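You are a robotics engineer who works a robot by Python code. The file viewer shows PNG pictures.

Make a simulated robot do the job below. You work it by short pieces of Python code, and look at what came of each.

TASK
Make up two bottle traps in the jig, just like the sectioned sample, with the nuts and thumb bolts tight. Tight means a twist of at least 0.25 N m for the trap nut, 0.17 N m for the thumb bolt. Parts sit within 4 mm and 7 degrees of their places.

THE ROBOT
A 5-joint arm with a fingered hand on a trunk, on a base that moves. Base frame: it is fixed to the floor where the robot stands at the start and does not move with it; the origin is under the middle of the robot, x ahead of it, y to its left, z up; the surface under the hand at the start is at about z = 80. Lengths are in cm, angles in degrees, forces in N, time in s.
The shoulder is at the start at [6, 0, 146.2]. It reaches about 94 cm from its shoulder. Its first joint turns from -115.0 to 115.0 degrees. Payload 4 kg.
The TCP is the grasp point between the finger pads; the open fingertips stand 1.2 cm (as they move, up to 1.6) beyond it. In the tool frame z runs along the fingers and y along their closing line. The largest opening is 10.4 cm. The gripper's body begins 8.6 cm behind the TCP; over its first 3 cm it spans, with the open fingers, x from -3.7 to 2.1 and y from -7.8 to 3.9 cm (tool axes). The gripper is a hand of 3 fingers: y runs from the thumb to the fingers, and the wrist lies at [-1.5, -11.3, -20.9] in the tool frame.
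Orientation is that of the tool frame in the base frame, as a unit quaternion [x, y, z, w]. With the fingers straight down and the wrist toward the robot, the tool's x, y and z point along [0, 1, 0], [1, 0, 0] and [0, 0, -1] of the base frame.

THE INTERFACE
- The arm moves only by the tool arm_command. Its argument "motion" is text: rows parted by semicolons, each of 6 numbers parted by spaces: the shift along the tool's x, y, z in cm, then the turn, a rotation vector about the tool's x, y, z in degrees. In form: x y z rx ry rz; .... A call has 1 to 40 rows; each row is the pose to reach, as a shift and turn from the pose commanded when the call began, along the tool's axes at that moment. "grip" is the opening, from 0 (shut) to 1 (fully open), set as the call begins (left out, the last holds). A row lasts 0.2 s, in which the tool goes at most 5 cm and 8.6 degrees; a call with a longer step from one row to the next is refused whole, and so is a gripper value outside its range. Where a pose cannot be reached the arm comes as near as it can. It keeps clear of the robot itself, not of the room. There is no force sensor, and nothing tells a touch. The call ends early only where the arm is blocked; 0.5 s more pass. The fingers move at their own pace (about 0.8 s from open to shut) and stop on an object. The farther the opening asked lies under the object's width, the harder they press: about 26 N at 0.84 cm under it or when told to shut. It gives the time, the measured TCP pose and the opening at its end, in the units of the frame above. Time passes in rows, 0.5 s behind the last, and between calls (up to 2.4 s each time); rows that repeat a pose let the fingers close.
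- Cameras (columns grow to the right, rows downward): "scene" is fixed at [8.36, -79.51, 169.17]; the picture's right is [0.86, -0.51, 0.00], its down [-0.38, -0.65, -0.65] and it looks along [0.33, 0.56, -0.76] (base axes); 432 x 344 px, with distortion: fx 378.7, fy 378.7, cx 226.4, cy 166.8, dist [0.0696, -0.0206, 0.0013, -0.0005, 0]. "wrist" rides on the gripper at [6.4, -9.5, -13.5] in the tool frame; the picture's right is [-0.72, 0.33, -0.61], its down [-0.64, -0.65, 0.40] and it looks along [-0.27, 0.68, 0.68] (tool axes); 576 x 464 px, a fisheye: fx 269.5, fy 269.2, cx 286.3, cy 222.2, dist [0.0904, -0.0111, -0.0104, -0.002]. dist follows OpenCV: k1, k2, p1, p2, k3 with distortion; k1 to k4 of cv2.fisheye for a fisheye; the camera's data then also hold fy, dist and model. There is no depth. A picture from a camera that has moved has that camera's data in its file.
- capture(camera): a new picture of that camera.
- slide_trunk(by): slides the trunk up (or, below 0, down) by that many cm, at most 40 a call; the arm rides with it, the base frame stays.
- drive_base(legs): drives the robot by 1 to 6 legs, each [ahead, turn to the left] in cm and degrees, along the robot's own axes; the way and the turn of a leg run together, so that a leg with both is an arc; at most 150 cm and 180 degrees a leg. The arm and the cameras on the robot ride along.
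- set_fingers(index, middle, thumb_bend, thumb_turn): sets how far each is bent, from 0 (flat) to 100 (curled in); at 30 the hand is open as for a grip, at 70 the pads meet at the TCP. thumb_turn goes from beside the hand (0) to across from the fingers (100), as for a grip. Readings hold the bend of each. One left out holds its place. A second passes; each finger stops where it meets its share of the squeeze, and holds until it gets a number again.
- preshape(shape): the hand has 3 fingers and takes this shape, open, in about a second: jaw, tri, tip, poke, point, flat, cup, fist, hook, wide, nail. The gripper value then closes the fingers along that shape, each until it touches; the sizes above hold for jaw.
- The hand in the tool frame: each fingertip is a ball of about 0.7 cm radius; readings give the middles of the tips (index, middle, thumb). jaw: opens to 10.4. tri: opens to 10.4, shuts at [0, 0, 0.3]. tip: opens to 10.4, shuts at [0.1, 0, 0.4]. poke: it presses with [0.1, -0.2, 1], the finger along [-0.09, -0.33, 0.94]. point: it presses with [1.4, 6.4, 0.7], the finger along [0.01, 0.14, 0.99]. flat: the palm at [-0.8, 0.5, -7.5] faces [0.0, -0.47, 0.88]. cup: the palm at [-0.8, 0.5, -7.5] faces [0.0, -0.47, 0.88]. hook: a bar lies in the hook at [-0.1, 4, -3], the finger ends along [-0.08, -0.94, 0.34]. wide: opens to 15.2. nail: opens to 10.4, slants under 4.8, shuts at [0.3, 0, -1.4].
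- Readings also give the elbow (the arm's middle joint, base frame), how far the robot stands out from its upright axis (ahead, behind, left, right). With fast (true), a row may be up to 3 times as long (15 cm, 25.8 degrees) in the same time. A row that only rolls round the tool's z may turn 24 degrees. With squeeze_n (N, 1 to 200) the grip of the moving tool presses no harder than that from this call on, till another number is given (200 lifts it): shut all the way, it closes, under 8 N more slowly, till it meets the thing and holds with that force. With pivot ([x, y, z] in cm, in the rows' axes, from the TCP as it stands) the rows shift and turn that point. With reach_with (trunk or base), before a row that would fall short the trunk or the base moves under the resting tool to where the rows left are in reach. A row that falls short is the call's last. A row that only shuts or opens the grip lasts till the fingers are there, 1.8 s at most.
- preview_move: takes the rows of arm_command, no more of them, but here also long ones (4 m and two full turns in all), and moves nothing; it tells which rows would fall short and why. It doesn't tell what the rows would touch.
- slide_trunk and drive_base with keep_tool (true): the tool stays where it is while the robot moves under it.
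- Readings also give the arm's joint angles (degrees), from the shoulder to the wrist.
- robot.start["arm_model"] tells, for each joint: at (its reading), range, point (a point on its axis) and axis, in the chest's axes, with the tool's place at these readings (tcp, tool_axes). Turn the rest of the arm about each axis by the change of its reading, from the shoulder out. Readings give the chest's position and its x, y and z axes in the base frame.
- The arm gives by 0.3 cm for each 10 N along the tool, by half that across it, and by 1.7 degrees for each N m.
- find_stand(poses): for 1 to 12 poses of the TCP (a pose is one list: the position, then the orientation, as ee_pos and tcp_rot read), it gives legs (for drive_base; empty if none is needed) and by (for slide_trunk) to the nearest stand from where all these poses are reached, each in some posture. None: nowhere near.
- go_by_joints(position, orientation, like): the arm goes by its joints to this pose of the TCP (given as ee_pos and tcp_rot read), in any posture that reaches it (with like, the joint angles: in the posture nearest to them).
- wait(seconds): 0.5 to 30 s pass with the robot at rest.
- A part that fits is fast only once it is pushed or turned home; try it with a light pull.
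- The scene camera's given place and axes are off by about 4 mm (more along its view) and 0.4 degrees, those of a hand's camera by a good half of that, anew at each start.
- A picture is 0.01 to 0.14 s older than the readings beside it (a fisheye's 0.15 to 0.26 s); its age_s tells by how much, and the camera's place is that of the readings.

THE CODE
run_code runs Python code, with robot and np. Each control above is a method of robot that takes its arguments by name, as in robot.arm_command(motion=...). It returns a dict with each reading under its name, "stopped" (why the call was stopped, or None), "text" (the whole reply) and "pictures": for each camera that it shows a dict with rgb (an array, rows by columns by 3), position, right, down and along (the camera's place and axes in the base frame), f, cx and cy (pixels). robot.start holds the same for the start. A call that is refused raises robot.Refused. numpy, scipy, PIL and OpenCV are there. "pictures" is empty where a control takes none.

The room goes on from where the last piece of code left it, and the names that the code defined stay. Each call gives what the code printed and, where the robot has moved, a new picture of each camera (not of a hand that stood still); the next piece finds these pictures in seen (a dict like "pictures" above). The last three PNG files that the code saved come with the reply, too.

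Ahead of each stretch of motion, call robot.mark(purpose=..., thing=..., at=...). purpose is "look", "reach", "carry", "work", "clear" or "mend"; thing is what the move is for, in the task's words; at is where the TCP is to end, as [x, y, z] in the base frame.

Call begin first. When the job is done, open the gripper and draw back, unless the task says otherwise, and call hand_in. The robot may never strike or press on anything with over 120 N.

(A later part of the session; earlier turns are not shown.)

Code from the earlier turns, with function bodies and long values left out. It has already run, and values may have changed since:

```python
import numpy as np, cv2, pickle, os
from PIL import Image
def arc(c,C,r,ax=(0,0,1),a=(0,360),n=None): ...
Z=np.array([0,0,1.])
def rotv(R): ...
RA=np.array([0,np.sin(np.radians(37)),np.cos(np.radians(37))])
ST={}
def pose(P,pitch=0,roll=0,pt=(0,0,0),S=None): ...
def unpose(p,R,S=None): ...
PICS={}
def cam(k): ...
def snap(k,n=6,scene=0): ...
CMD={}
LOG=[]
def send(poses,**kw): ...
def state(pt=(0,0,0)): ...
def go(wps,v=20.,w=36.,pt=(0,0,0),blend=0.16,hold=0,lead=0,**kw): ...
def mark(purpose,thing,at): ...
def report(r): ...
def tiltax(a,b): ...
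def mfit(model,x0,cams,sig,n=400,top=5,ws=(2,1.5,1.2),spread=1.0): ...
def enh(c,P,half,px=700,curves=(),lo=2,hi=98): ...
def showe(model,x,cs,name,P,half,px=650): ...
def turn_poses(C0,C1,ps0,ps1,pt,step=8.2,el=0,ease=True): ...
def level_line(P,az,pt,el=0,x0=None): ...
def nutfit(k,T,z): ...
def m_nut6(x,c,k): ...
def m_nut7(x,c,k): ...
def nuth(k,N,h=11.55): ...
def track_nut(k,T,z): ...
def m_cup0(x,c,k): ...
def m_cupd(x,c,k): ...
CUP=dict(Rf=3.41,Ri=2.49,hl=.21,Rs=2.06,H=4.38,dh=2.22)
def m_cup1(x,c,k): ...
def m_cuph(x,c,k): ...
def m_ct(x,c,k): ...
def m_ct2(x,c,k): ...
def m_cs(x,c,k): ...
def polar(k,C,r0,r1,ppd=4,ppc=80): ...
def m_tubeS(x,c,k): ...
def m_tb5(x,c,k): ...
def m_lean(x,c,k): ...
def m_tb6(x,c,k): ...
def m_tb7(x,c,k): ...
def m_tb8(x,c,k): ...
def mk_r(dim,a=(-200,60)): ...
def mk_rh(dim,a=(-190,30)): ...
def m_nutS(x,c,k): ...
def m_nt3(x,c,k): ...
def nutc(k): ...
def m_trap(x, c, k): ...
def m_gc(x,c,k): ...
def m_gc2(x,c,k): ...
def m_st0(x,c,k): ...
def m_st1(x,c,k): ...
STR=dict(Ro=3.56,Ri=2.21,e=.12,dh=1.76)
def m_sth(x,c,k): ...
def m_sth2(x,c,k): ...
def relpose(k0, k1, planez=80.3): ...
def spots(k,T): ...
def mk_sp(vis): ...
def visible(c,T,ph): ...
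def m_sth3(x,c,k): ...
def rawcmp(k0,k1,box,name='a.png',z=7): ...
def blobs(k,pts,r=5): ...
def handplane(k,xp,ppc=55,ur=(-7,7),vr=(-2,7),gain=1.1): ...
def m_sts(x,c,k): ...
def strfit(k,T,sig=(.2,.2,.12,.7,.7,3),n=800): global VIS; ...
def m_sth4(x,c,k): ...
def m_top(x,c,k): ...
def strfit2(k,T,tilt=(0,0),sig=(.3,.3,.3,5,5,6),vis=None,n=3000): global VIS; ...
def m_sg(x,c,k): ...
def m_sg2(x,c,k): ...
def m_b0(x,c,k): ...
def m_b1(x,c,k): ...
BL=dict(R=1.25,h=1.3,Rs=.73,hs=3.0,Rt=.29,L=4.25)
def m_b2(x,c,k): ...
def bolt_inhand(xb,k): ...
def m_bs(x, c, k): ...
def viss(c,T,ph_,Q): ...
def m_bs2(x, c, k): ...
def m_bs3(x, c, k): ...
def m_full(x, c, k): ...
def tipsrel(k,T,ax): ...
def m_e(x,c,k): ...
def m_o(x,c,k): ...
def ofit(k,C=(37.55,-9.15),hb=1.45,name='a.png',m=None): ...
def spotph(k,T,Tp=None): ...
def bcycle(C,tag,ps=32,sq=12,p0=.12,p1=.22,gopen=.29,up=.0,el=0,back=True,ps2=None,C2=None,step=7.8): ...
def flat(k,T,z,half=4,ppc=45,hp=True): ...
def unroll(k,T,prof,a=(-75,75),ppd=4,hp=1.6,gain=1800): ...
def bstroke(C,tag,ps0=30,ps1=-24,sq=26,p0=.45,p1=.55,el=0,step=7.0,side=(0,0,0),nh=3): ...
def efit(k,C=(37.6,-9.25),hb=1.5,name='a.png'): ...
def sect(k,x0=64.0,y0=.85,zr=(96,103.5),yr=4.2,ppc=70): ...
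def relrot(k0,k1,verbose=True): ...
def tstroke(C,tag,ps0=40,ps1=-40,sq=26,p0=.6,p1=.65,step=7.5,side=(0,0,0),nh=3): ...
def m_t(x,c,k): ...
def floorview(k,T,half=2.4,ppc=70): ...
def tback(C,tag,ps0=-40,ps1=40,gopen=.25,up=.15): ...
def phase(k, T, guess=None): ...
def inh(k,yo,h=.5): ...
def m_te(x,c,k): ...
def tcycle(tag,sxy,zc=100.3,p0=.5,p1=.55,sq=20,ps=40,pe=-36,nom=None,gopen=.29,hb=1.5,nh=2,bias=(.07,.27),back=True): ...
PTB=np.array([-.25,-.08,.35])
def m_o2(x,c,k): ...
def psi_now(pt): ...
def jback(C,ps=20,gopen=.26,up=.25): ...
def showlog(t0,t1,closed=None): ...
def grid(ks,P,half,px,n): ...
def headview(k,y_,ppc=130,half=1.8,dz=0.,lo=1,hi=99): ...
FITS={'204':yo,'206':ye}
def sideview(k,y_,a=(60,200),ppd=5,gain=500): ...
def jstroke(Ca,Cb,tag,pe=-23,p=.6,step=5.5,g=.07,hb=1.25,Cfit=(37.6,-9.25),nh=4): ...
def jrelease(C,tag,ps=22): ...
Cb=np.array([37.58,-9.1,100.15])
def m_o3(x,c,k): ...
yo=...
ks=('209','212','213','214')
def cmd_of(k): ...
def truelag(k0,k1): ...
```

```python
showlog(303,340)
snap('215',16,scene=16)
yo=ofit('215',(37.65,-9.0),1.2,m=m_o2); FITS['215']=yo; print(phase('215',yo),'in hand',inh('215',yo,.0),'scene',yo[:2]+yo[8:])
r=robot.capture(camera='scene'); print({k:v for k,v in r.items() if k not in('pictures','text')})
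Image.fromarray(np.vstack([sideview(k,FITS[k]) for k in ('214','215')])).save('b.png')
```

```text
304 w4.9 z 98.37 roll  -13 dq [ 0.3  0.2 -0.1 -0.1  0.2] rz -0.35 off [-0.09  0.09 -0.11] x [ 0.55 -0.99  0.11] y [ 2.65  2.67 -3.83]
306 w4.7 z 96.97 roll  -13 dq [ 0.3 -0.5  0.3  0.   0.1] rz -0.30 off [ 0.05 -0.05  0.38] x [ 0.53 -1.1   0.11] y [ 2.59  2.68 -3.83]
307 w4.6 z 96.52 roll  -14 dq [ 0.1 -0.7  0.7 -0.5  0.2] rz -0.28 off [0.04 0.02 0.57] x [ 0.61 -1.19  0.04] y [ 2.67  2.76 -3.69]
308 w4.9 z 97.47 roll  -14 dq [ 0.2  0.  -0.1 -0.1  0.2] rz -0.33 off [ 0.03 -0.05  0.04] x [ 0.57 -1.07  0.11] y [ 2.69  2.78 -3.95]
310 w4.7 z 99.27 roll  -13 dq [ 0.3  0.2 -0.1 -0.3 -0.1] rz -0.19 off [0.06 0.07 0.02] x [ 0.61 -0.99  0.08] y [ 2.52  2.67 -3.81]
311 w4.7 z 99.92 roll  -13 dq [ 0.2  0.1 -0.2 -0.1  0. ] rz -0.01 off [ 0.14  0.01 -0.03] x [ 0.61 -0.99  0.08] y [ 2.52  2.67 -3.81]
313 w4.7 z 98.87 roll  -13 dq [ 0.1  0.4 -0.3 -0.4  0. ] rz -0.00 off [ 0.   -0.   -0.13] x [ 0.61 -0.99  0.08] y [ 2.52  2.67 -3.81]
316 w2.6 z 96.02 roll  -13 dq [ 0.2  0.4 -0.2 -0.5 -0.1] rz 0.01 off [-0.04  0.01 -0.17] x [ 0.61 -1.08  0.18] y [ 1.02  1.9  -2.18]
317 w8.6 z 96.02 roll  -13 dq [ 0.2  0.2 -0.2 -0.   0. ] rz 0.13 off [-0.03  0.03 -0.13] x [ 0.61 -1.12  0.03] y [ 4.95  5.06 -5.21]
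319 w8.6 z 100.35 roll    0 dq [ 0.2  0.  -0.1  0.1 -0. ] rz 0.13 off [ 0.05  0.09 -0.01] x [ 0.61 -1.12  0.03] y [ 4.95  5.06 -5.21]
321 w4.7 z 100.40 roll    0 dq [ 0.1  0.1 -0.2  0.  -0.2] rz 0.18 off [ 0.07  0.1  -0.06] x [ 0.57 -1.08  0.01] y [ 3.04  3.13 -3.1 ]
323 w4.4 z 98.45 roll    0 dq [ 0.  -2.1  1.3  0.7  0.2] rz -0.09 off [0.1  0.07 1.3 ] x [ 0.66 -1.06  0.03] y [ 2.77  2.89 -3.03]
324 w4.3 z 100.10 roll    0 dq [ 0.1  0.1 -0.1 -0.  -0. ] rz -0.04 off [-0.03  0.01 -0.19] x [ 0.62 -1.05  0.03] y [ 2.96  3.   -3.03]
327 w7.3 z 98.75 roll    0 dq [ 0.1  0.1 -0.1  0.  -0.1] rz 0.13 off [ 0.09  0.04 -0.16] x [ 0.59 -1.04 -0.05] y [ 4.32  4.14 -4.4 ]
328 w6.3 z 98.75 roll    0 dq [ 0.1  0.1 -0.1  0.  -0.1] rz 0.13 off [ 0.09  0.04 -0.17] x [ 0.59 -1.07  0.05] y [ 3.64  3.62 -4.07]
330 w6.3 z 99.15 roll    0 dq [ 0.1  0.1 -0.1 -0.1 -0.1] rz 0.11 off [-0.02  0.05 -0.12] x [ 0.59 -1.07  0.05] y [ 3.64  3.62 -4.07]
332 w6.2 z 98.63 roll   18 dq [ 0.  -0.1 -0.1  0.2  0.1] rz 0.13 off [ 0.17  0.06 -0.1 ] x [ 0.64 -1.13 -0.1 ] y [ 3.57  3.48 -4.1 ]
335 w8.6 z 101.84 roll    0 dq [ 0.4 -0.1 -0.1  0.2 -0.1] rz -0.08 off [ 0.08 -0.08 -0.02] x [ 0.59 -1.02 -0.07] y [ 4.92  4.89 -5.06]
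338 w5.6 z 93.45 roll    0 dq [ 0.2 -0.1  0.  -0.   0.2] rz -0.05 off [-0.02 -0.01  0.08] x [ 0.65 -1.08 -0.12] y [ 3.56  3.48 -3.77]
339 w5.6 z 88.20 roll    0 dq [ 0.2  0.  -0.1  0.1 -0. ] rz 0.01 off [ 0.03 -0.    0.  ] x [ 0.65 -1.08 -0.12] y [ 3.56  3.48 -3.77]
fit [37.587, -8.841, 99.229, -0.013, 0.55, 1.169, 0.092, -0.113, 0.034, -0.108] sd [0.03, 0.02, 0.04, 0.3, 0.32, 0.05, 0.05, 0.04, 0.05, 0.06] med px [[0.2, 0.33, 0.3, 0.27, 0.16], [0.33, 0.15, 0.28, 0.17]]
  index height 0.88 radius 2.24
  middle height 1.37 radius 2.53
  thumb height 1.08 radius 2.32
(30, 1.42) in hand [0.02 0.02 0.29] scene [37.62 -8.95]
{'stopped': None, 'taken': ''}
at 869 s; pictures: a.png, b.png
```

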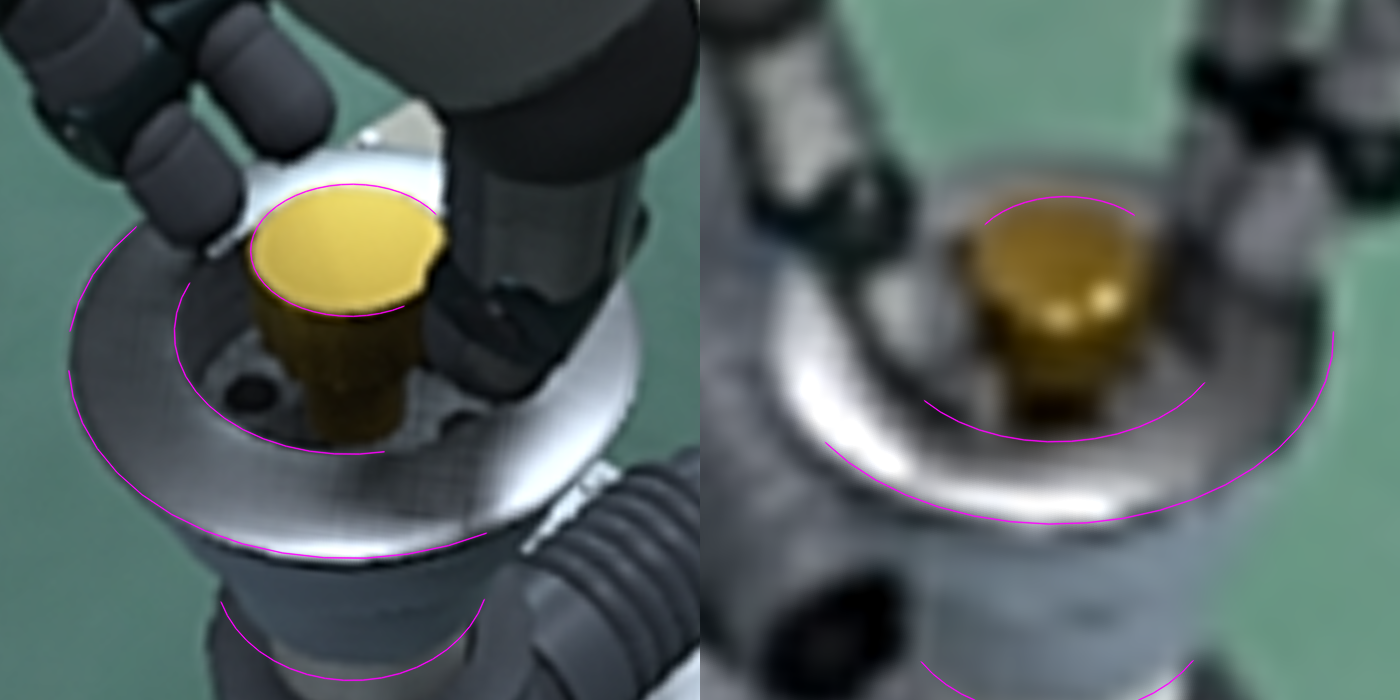

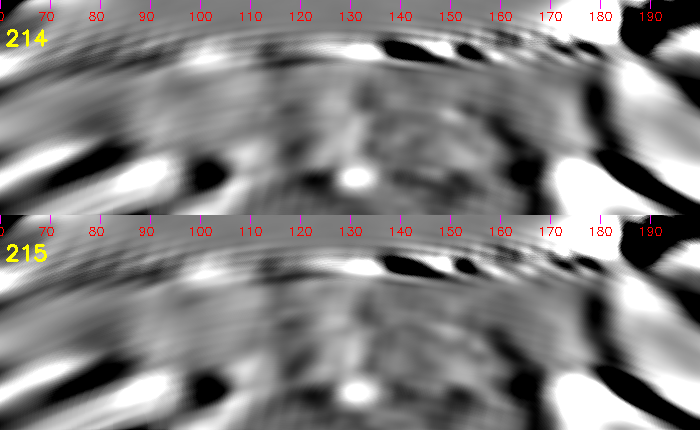

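```python
S0=state(PTB); A=np.array([37.56,-8.9,101.35]); a0=unpose(*pose(A,0,0,PTB))[0]; v=level_line(A,a0+17,PTB)
r=go([(A,*v)],v=4,pt=PTB)
r=go([(A-.8*Z,*v)],v=1.5,pt=PTB,grip=.165,lead=3)
snap('216',12,scene=12); showlog(ST['t']-.1,9999)
FITS['216']=ofit('216',(37.65,-8.95),1.2,m=m_o3,name='a.png'); print(phase('216',FITS['216']),'in hand',inh('216',FITS['216'],.0),'scene',FITS['216'][:2]+FITS['216'][8:])
```

```text
t 870.9 stop=None p [ 37.84  -8.67 101.43] off [ 0.19 -0.08 -0.21] rot [0.01 0.31 0.01] w 2.88 bend [58.0, 58.0, 59.0, 100.0] tips [[0.56, 2.15, 0.45], [-1.06, 2.17, 0.37], [0.0, -2.37, 0.37]]
t 873.0 stop=None p [ 37.65  -8.55 100.84] off [ 0.    0.04 -0.  ] rot [0.09 0.23 0.02] w 1.80 bend [63.0, 63.0, 63.0, 100.0] tips [[0.56, 1.54, 0.34], [-1.09, 1.61, 0.43], [0.05, -1.78, 0.2]]
873 w1.8 z 100.84 roll  -19 dq [ 0.1 -0.5 -0.1  0.7 -0.1] rz 0.02 off [ 0.    0.04 -0.  ] x [ 0.56 -1.09  0.05] y [ 1.54  1.61 -1.78]
fit [37.824, -9.189, 99.198, -0.242, 0.026, 1.173, 0.05, -0.137, 0.004, -0.195] sd [0.03, 0.02, 0.05, 0.29, 0.24, 0.05, 0.05, 0.04, 0.05, 0.07] med px [[0.35, 0.06, 0.15, 0.23, 0.12], [0.18, 0.22, 0.38, 0.23]]
  index height 1.19 radius 1.76
  middle height 1.42 radius 1.52
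  thumb height 1.45 radius 2.06
(37, 1.64) in hand [-0.66  0.23  0.61] scene [37.83 -9.38]
at 873 s; pictures: scene, wrist, a.png
```

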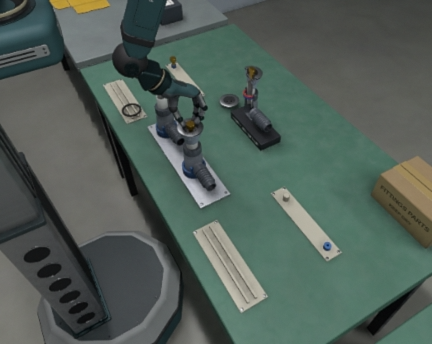

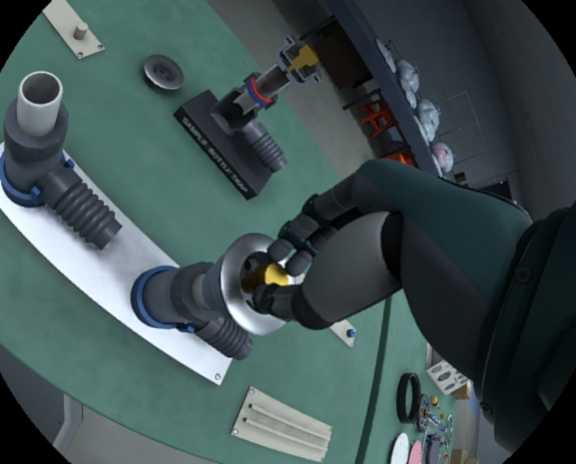

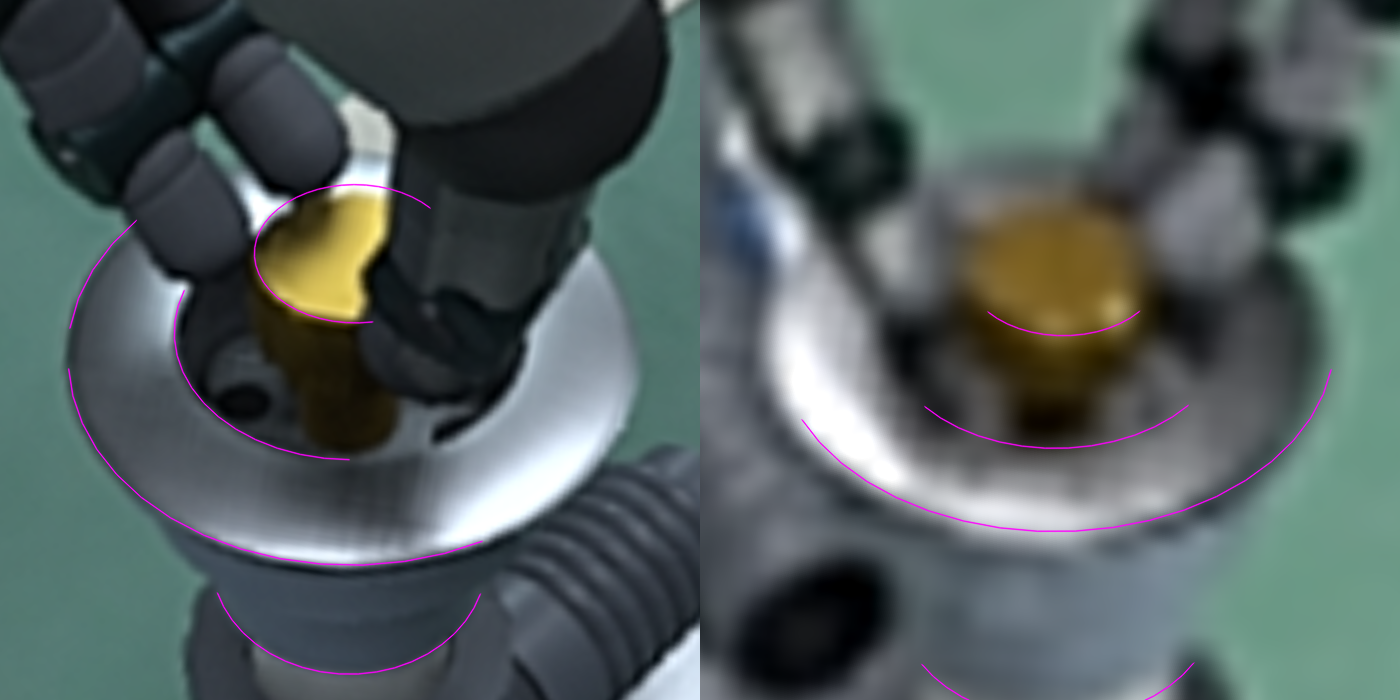

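```python
A=np.array([37.62,-9.15,100.8]); N_=np.array([37.55,-9.1,0])
W=[pose(A,*v,PTB)]*2+[pose(np.r_[A[:2]+(N_[:2]-A[:2])*u,100.8-1.05*u],*v,PTB) for u in (.25,.5,.75,1)]
r=send(W+[W[-1]],grip=.11,squeeze_n=40)
snap('217',12,scene=12); showlog(ST['t']-.1,9999)
FITS['217']=ofit('217',(37.7,-9.15),1.2,m=m_o3,name='a.png'); print(phase('217',FITS['217']),'in hand',inh('217',FITS['217'],.0),'scene',FITS['217'][:2]+FITS['217'][8:])
```

```text
t 874.8 stop=None p [ 37.76  -8.72 101.05] off [0.12 0.07 1.01] rot [-0.16 -0.22 -0.08] w 1.53 bend [69.0, 64.0, 65.0, 100.0] tips [[0.65, 1.11, 0.31], [-1.2, 1.46, 0.34], [-0.03, -1.13, 0.13]]
875 w1.5 z 100.04 roll  -19 dq [ 0.2 -2.   1.1  0.8 -0.1] rz -0.08 off [0.12 0.07 1.01] x [ 0.65 -1.2  -0.03] y [ 1.11  1.46 -1.13]
fit [37.703, -9.638, 99.246, -0.055, -1.242, 1.201, 0.097, -0.146, 0.064, -0.153] sd [0.03, 0.02, 0.05, 0.29, 0.24, 0.06, 0.05, 0.04, 0.05, 0.07] med px [[0.53, 0.24, 0.15, 0.3, 0.07], [0.3, 0.08, 0.16, 0.39]]
  index height 1.34 radius 1.91
  middle height 1.72 radius 1.52
  thumb height 1.66 radius 1.42
(36, 1.76) in hand [-0.94  0.06  0.81] scene [37.77 -9.79]
at 875 s; pictures: scene, wrist, a.png
```

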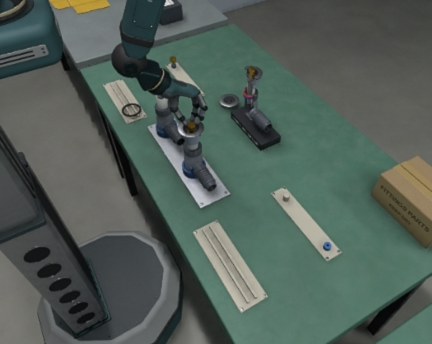

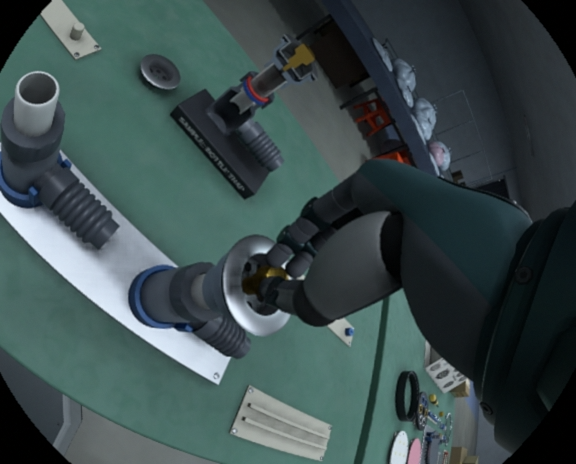

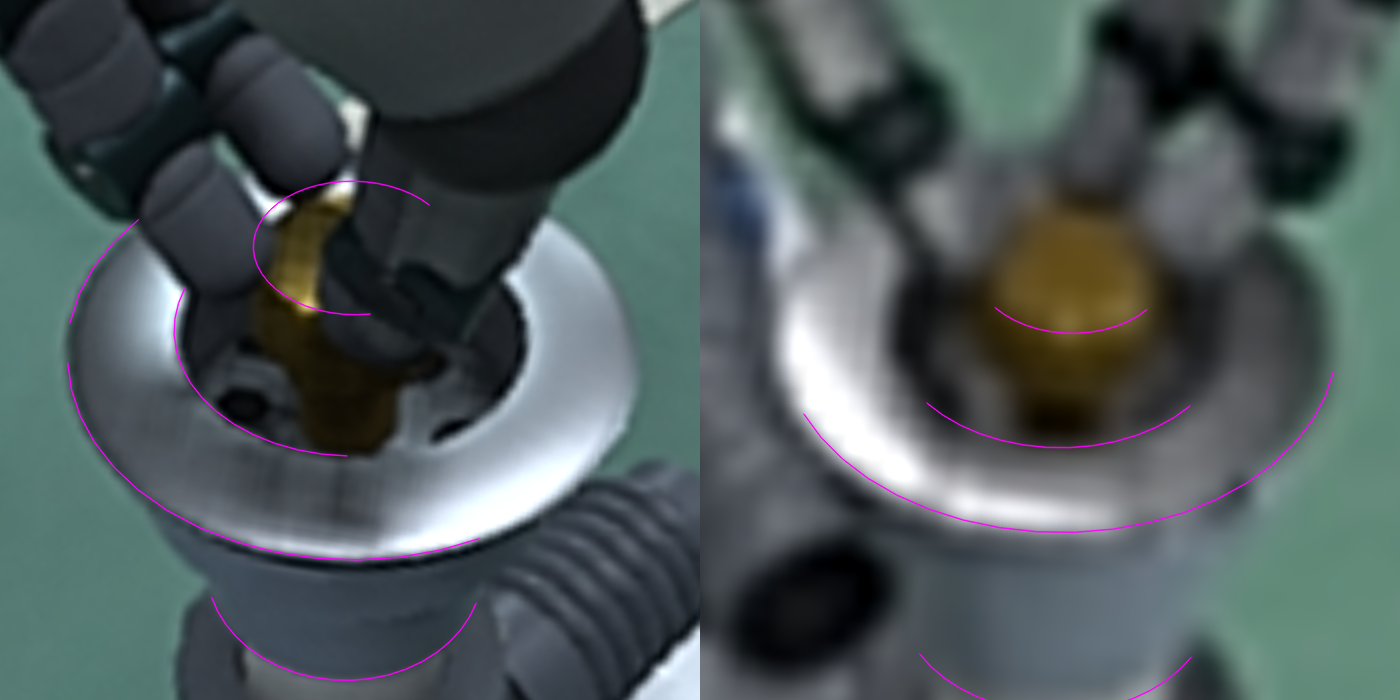

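```python
S0=state(PTB); A=np.array([37.58,-9.25,101.3]); v=level_line(A,a0+12,PTB)
r=go([(np.r_[S0[:2],101.2],*S0[3:]),(A,*v)],v=3,pt=PTB,hold=1)
snap('218',12,scene=16); showlog(ST['t']-.1,9999)
def m_o4(x,c,k):
    T=np.array(x[:3]); ax=tiltax(x[3],x[4]); Tp=T+x[5]*ax+[x[6],x[7],0]; R=BL['R']; D=STR
    if c['model']=='radial':
        o=np.array([x[8],x[9],0]); Tp=Tp+o; T=T+o
        return [arc(c,Tp,R,ax,(-60,60)),arc(c,T-.12*ax,3.56,ax,(-85,100)),arc(c,T,2.18,ax,(-80,80)),arc(c,T-5*ax,CUP['Rs'],ax,(-60,60))]
    return [arc(c,Tp-.05*ax,R-.03,ax,(-120,-20)),arc(c,T-.12*ax,3.55,ax,(-125,-90)),arc(c,T-.2*ax,3.55,ax,(-80,80)),arc(c,T,D['Ri'],ax,(-105,60)),arc(c,T-5*ax,CUP['Rs'],ax,(-70,70))]
def ofit2(k,C,m=m_o4,name='a.png'):
    cs=[cam(k),cam('s'+k)]
    y_=mfit(m,np.r_[C[0],C[1],99.24,0,0,1.2,0,0,0,-.15],cs,sig=[.3,.3,.05,1,1,.04,.03,.03,.1,.1],n=2000,top=8); FITS[k]=y_
    if name: showe(m,y_,cs,name,y_[:3]-.0*Z,4.5,px=700)
    tipsrel(k,y_[:3],tiltax(y_[3],y_[4])); st=PICS[k]['st']; c_=st['p']+st['R']@PTB
    print('==',k,phase(k,y_),'pt - axis',np.round(c_[:2]-y_[:2],2),'scene',y_[:2]+y_[8:]); return y_
yo=ofit2('218',(37.7,-9.2))
```

```text
t 876.5 stop=None p [ 37.8   -8.96 101.42] off [ 0.11  0.   -0.19] rot [ 0.2   0.19 -0.09] w 1.40 bend [69.0, 64.0, 65.0, 100.0] tips [[0.5, 1.07, 0.27], [-1.2, 1.46, 0.34], [-0.01, -1.16, 0.24]]
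876 w1.4 z 101.61 roll  -14 dq [ 0.1  0.1 -0.5  0.6  0.1] rz -0.09 off [ 0.11  0.   -0.19] x [ 0.5  -1.2  -0.01] y [ 1.07  1.46 -1.16]
fit [37.775, -9.817, 99.304, -0.338, -1.498, 1.217, 0.002, -0.027, 0.001, -0.047] sd [0.02, 0.02, 0.04, 0.26, 0.25, 0.04, 0.03, 0.03, 0.04, 0.06] med px [[0.87, 0.8, 0.33, 0.18, 0.12], [0.44, 0.14, 0.14, 0.37]]
  index height 1.73 radius 1.69
  middle height 1.95 radius 1.44
  thumb height 1.87 radius 1.49
== 218 (32, 1.72) pt - axis [-0.09  0.57] scene [37.78 -9.86]
at 877 s; pictures: scene, wrist, a.png
```

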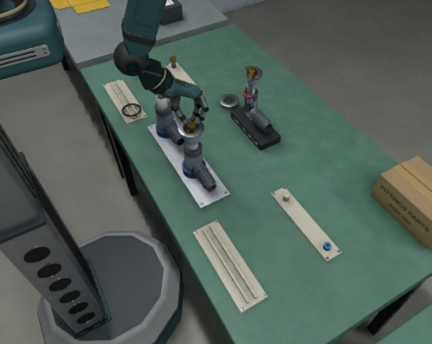

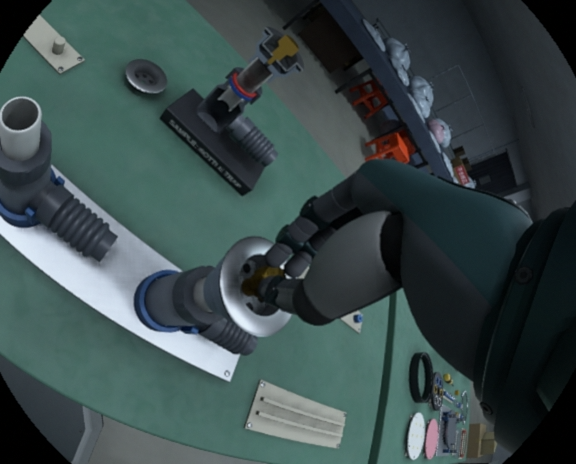

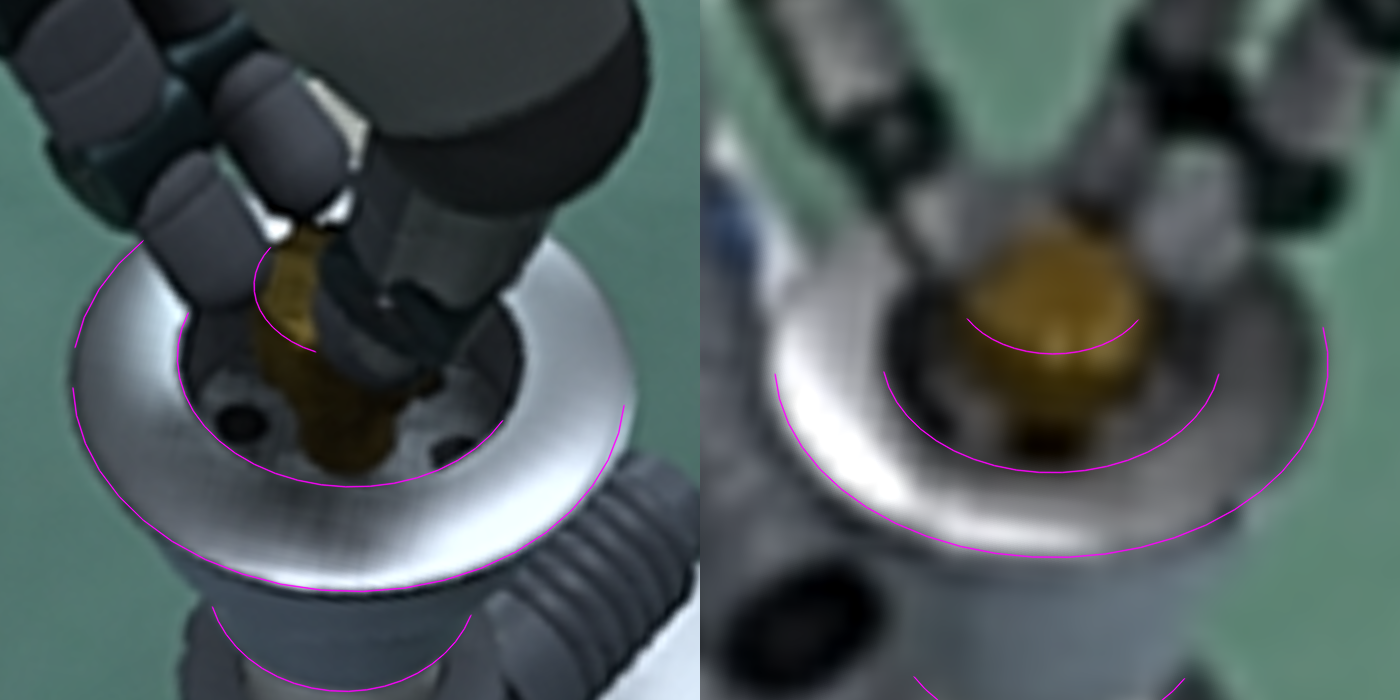

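```python
PTQ=np.array([-.42,.14,.33]); S0=state(PTQ); pm=ST['p']+ST['R']@PTQ; d=np.r_[yo[:2]-pm[:2],0]; print(d)
Q0=S0[:3]+d*.9; zt=99.24+1.2+.55
r=go([(S0[:3]+.3*Z,*S0[3:]),(Q0+.3*Z,*S0[3:]),(np.r_[Q0[:2],zt-1.3],*S0[3:],1.8)],v=2.5,pt=PTQ,hold=1,blend=.1)
snap('219',12,scene=16); showlog(ST['t']-.1,9999)
yo=ofit2('219',yo[:2])
```

```text
[-0.11 -0.38  0.  ]
t 879.0 stop=None p [ 37.69  -9.4  101.16] off [ 0.1  -0.1   1.21] rot [-0.22 -0.31 -0.21] w 1.50 bend [69.0, 64.0, 65.0, 100.0] tips [[0.55, 1.14, 0.31], [-1.2, 1.46, 0.34], [-0.09, -1.13, 0.12]]
879 w1.5 z 99.95 roll  -14 dq [ 0.3 -2.1  1.1  0.8 -0.1] rz -0.21 off [ 0.1  -0.1   1.21] x [ 0.55 -1.2  -0.09] y [ 1.14  1.46 -1.13]
fit [37.628, -10.185, 99.295, -0.661, -3.018, 1.219, -0.002, -0.032, 0.031, -0.072] sd [0.02, 0.02, 0.04, 0.26, 0.24, 0.03, 0.03, 0.02, 0.04, 0.06] med px [[0.63, 0.3, 0.35, 0.26, 0.12], [0.33, 0.21, 0.36, 0.36]]
  index height 1.41 radius 1.76
  middle height 1.73 radius 1.48
  thumb height 1.72 radius 1.39
== 219 (32, 1.58) pt - axis [-0.05  0.5 ] scene [ 37.66 -10.26]
at 879 s; pictures: scene, wrist, a.png
```

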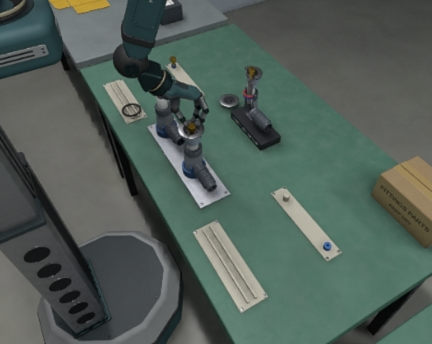

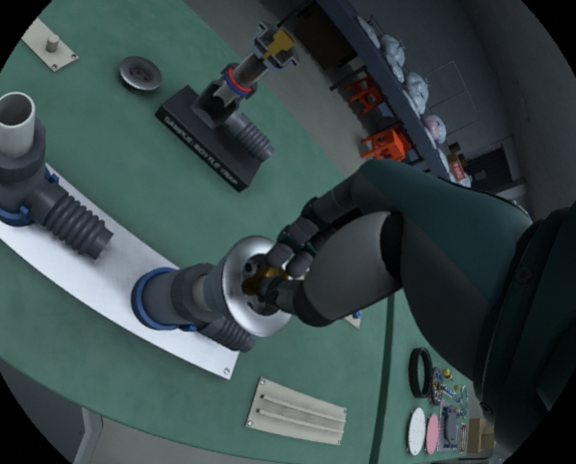

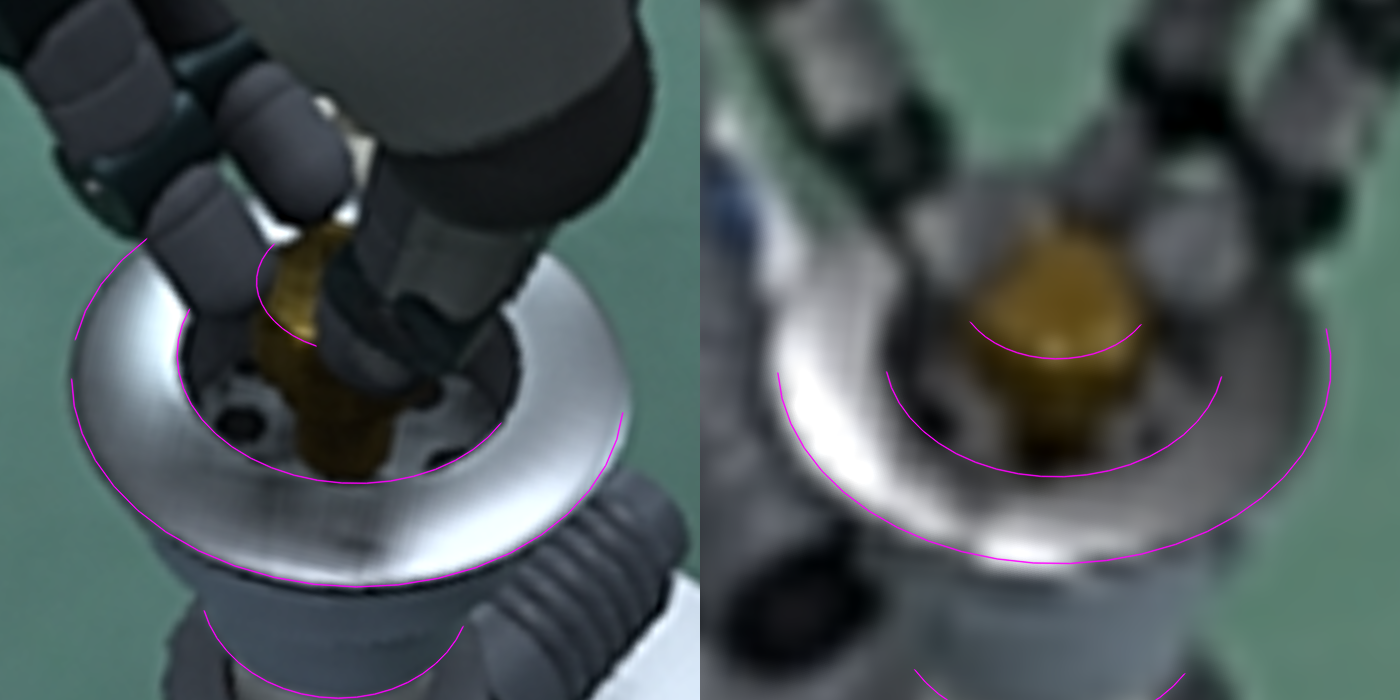

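```python
mark('mend','right trap (leans in its nest)',CMD['p']+[0,.9,2])
S0=state(PTQ); Q1=S0[:3]+[-.03,.88,.75]
r=go([(Q1,*S0[3:]),(Q1+1.6*Z,*S0[3:],4)],v=1.5,pt=PTQ,blend=.1)
r=robot.preshape(shape='tip'); report(r)
PTT=np.array([0,-.05,.33]); A=np.array([37.53,-9.2,101.6]); v=level_line(A,a0+20,PTT)
mark('work','thumb bolt (right trap)',A)
r=go([(A,*v)],v=3,pt=PTT,grip=.10,hold=3)
snap('220',16,scene=16); showlog(ST['t']-.1,9999)
def m_o5(x,c,k):
    o=m_o4(x,c,k)
    return o if c['model']=='radial' else [o[0],o[1],arc(c,np.array(x[:3])-.2*tiltax(x[3],x[4]),3.55,tiltax(x[3],x[4]),(-80,60)),o[3],o[4]]
PTB_=PTB; PTB=PTT; yo=ofit2('220',(37.65,-9.25),m=m_o5); PTB=PTB_
Image.fromarray(sideview('220',yo)).save('b.png')
```

```text
t 881.1 stop=None p [ 37.77  -8.53 102.3 ] off [ 0.22 -0.1  -0.  ] rot [ 0.3   0.16 -0.16] w 1.35 bend [69.0, 64.0, 66.0, 100.0] tips [[0.54, 1.0, 0.3], [-1.1, 1.51, 0.37], [0.0, -1.07, 0.24]]
t 882.0 stop=None p [ 37.84  -8.41 102.2 ] off [ 0.29  0.02 -0.1 ] rot [ 0.3   0.16 -0.16] w 9.53 bend [32.0, 92.0, 33.0, 98.0] tips [[0.0, 5.6, 0.29], [-0.85, -0.5, -4.53], [-0.01, -5.64, 0.3]]
t 884.1 stop=None p [ 37.59  -9.04 101.74] off [ 0.01  0.08 -0.18] rot [ 0.01  0.09 -0.03] w 0.98 bend [70.0, 93.0, 66.0, 100.0] tips [[0.13, 0.66, 0.29], [-0.89, -0.35, -4.81], [0.07, -1.02, 0.17]]
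884 w1.0 z 101.92 roll  -23 dq [ 0.1  0.  -0.2  0.3 -0.1] rz -0.03 off [ 0.01  0.08 -0.18] x [ 0.13 -0.89  0.07] y [ 0.66 -0.35 -1.02]
fit [37.518, -9.034, 99.196, -1.086, 0.296, 1.176, -0.013, -0.02, 0.026, -0.198] sd [0.02, 0.02, 0.04, 0.25, 0.26, 0.03, 0.02, 0.02, 0.04, 0.06] med px [[0.37, 0.17, 0.37, 0.19, 0.22], [0.54, 0.13, 0.19, 0.22]]
  index height 2.22 radius 0.77
  middle height 7.43 radius 0.30
  thumb height 2.38 radius 0.90
== 220 (23, 1.28) pt - axis [ 0.02 -0.09] scene [37.54 -9.23]
at 884 s; pictures: scene, wrist, a.png, b.png
```

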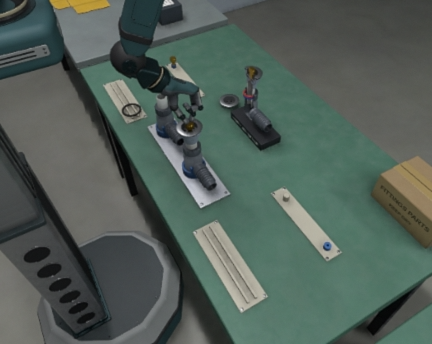

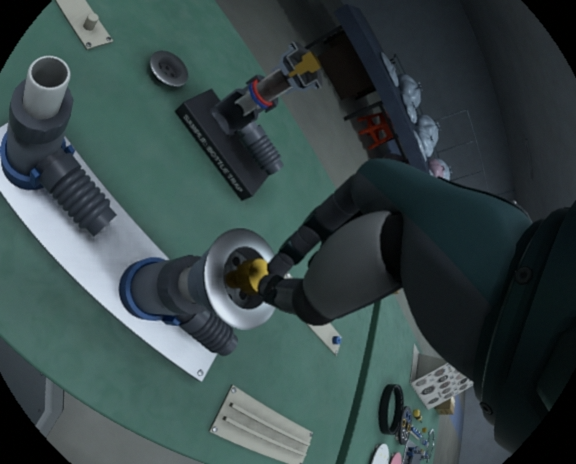

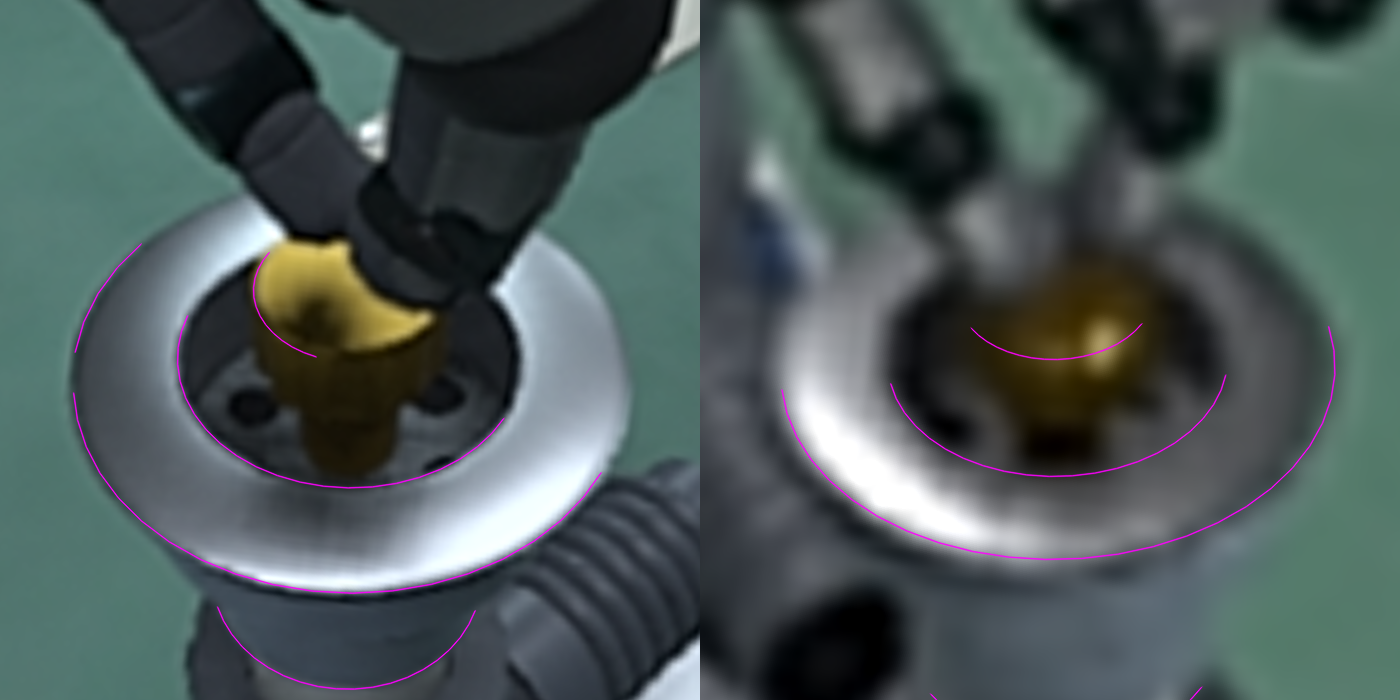

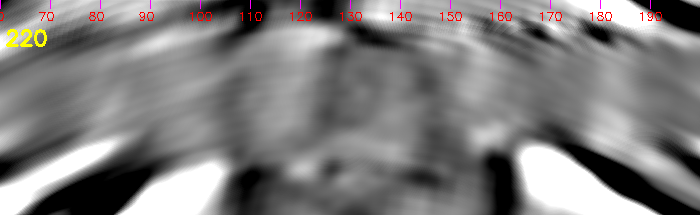

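```python
A2=np.array([37.52,-9.13,101.2])
r=send([pose(A+(A2-A)*u,*v,PTT) for u in (.5,1,1)],grip=.135); showlog(ST['t']-.1,9999)
```

```text
t 884.8 stop=None p [ 37.55  -9.06 101.62] off [-0.02 -0.01  0.1 ] rot [ 0.01  0.09 -0.14] w 1.17 bend [64.0, 93.0, 66.0, 100.0] tips [[0.01, 1.45, 0.43], [-0.88, -0.42, -4.67], [-0.11, -1.4, 0.28]]
885 w1.2 z 101.52 roll  -23 dq [ 0.2 -0.2 -0.1  0.4 -0.1] rz -0.14 off [-0.02 -0.01  0.1 ] x [ 0.01 -0.88 -0.11] y [ 1.45 -0.42 -1.4 ]
at 885 s; pictures: scene, wrist
```

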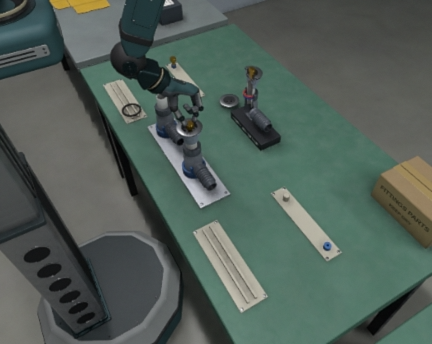

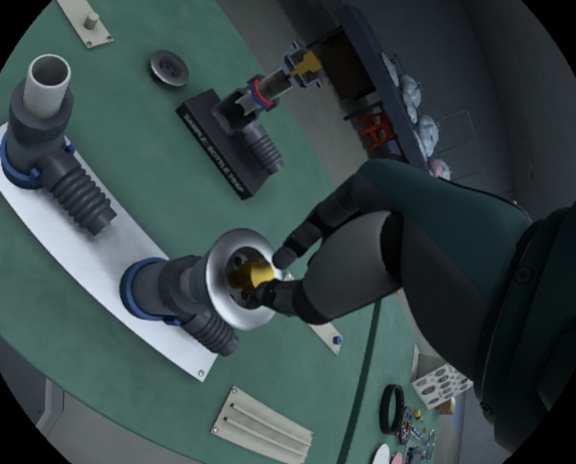

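```python
snap('221',16,scene=16)
PTT=np.array([-.03,.02,.35])
def ofit3(k,C,m=m_o5,name='a.png'):
    global PTB
    keep=PTB; PTB=PTT
    try: return ofit2(k,C,m,name)
    finally: PTB=keep
yo=ofit3('221',(37.55,-9.1))
Image.fromarray(np.vstack([sideview(k,FITS[k]) for k in ('215','220','221')])).save('b.png')
Image.fromarray(np.hstack([floorview(k,FITS[k][:3],ppc=90) for k in ('215','220','221')])).save('c.png')
```

```text
fit [37.645, -9.08, 99.221, -0.96, 0.385, 1.179, -0.003, -0.001, -0.075, -0.16] sd [0.02, 0.02, 0.04, 0.26, 0.25, 0.03, 0.02, 0.02, 0.04, 0.06] med px [[0.12, 0.1, 0.35, 0.19, 0.24], [0.32, 0.14, 0.28, 0.22]]
  index height 1.95 radius 1.39
  middle height 7.15 radius 0.47
  thumb height 2.18 radius 1.47
== 221 (26, 1.05) pt - axis [-0.07 -0.09] scene [37.57 -9.24]
at 885 s; pictures: a.png, b.png, c.png
```

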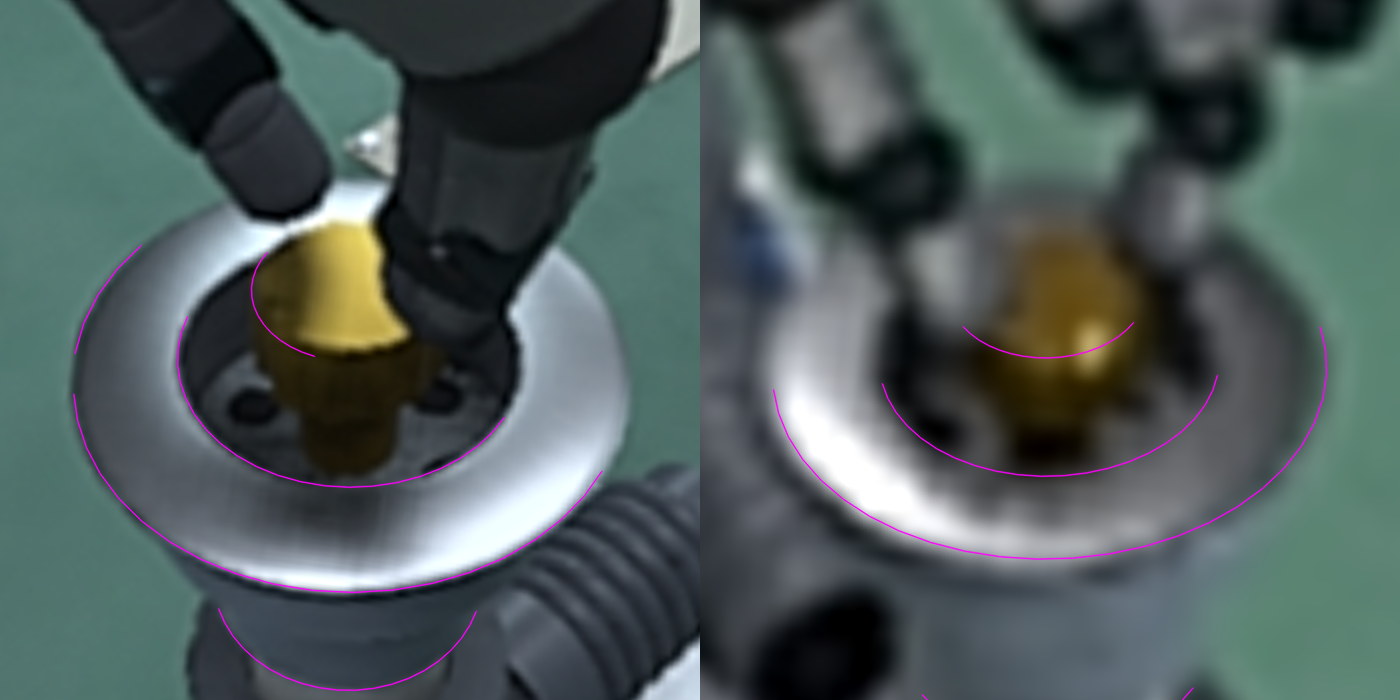

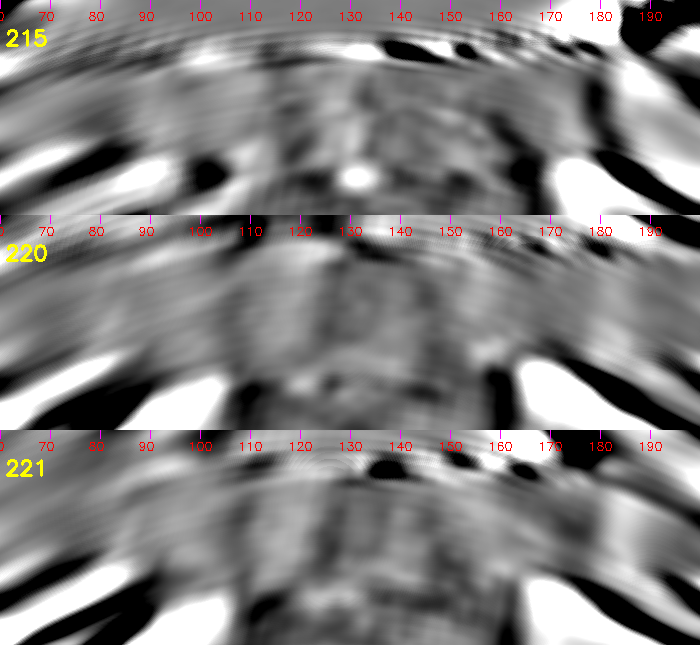

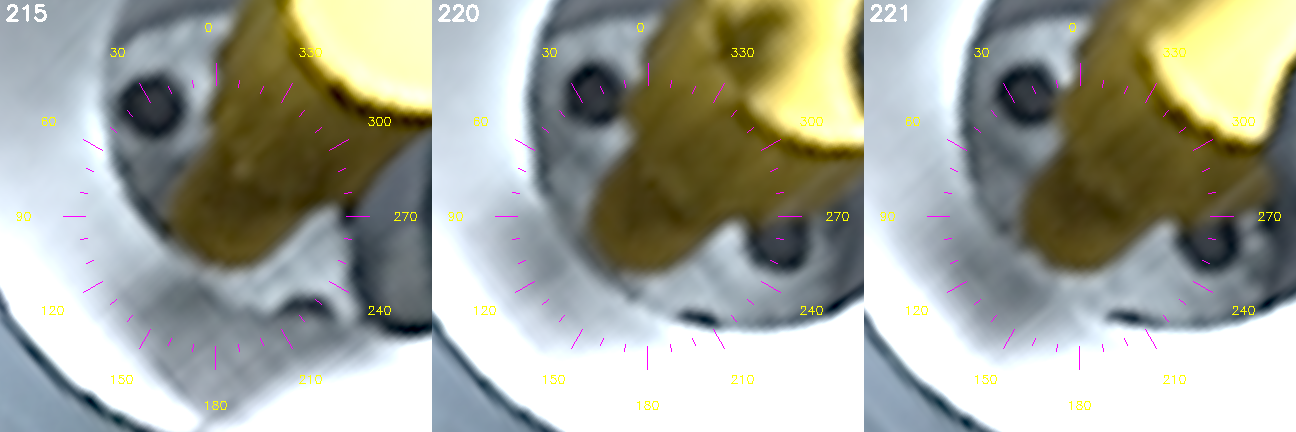

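```python
S0=state(PTT); Cq=np.r_[S0[:2]+[.05,.03],99.2]
W=[pose(S0[:3]+(Cq-S0[:3])*u,*S0[3:],PTT) for u in (.15,.3,.5,.7,.88,1)]+turn_poses(Cq,Cq,20,6,PTT,step=3.5)
r=send(W+[W[-1]])
snap('222',16,scene=16); showlog(ST['t']-.1,9999)
yo=ofit3('222',(37.6,-9.1))
Image.fromarray(np.vstack([sideview(k,FITS[k]) for k in ('221','222')])).save('b.png')
Image.fromarray(np.hstack([floorview(k,FITS[k][:3],ppc=110) for k in ('221','222')])).save('c.png')
```

```text
t 887.9 stop=None p [37.76 -9.13 99.95] off [ 0.13 -0.06  0.4 ] rot [-0.13 -0.09  0.15] w 1.84 bend [65.0, 100.0, 62.0, 100.0] tips [[-0.04, 1.2, 0.36], [-0.95, -0.22, -5.9], [-0.54, -1.8, 0.25]]
888 w1.8 z 99.55 roll   -7 dq [ 0.1 -0.9  0.2  0.5 -0.2] rz 0.15 off [ 0.13 -0.06  0.4 ] x [-0.04 -0.95 -0.54] y [ 1.2  -0.22 -1.8 ]
fit [37.673, -8.958, 99.24, -0.666, 0.419, 1.203, 0.008, -0.004, -0.055, -0.19] sd [0.02, 0.02, 0.04, 0.3, 0.28, 0.03, 0.02, 0.02, 0.04, 0.06] med px [[0.26, 0.38, 0.5, 0.16, 0.35], [0.51, 0.17, 0.4, 0.23]]
  index height 0.34 radius 1.34
  middle height 6.66 radius 0.71
  thumb height 0.51 radius 1.81
== 222 (20, 0.81) pt - axis [ 0.1  -0.23] scene [37.62 -9.15]
at 888 s; pictures: scene, wrist, a.png, b.png, c.png
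```

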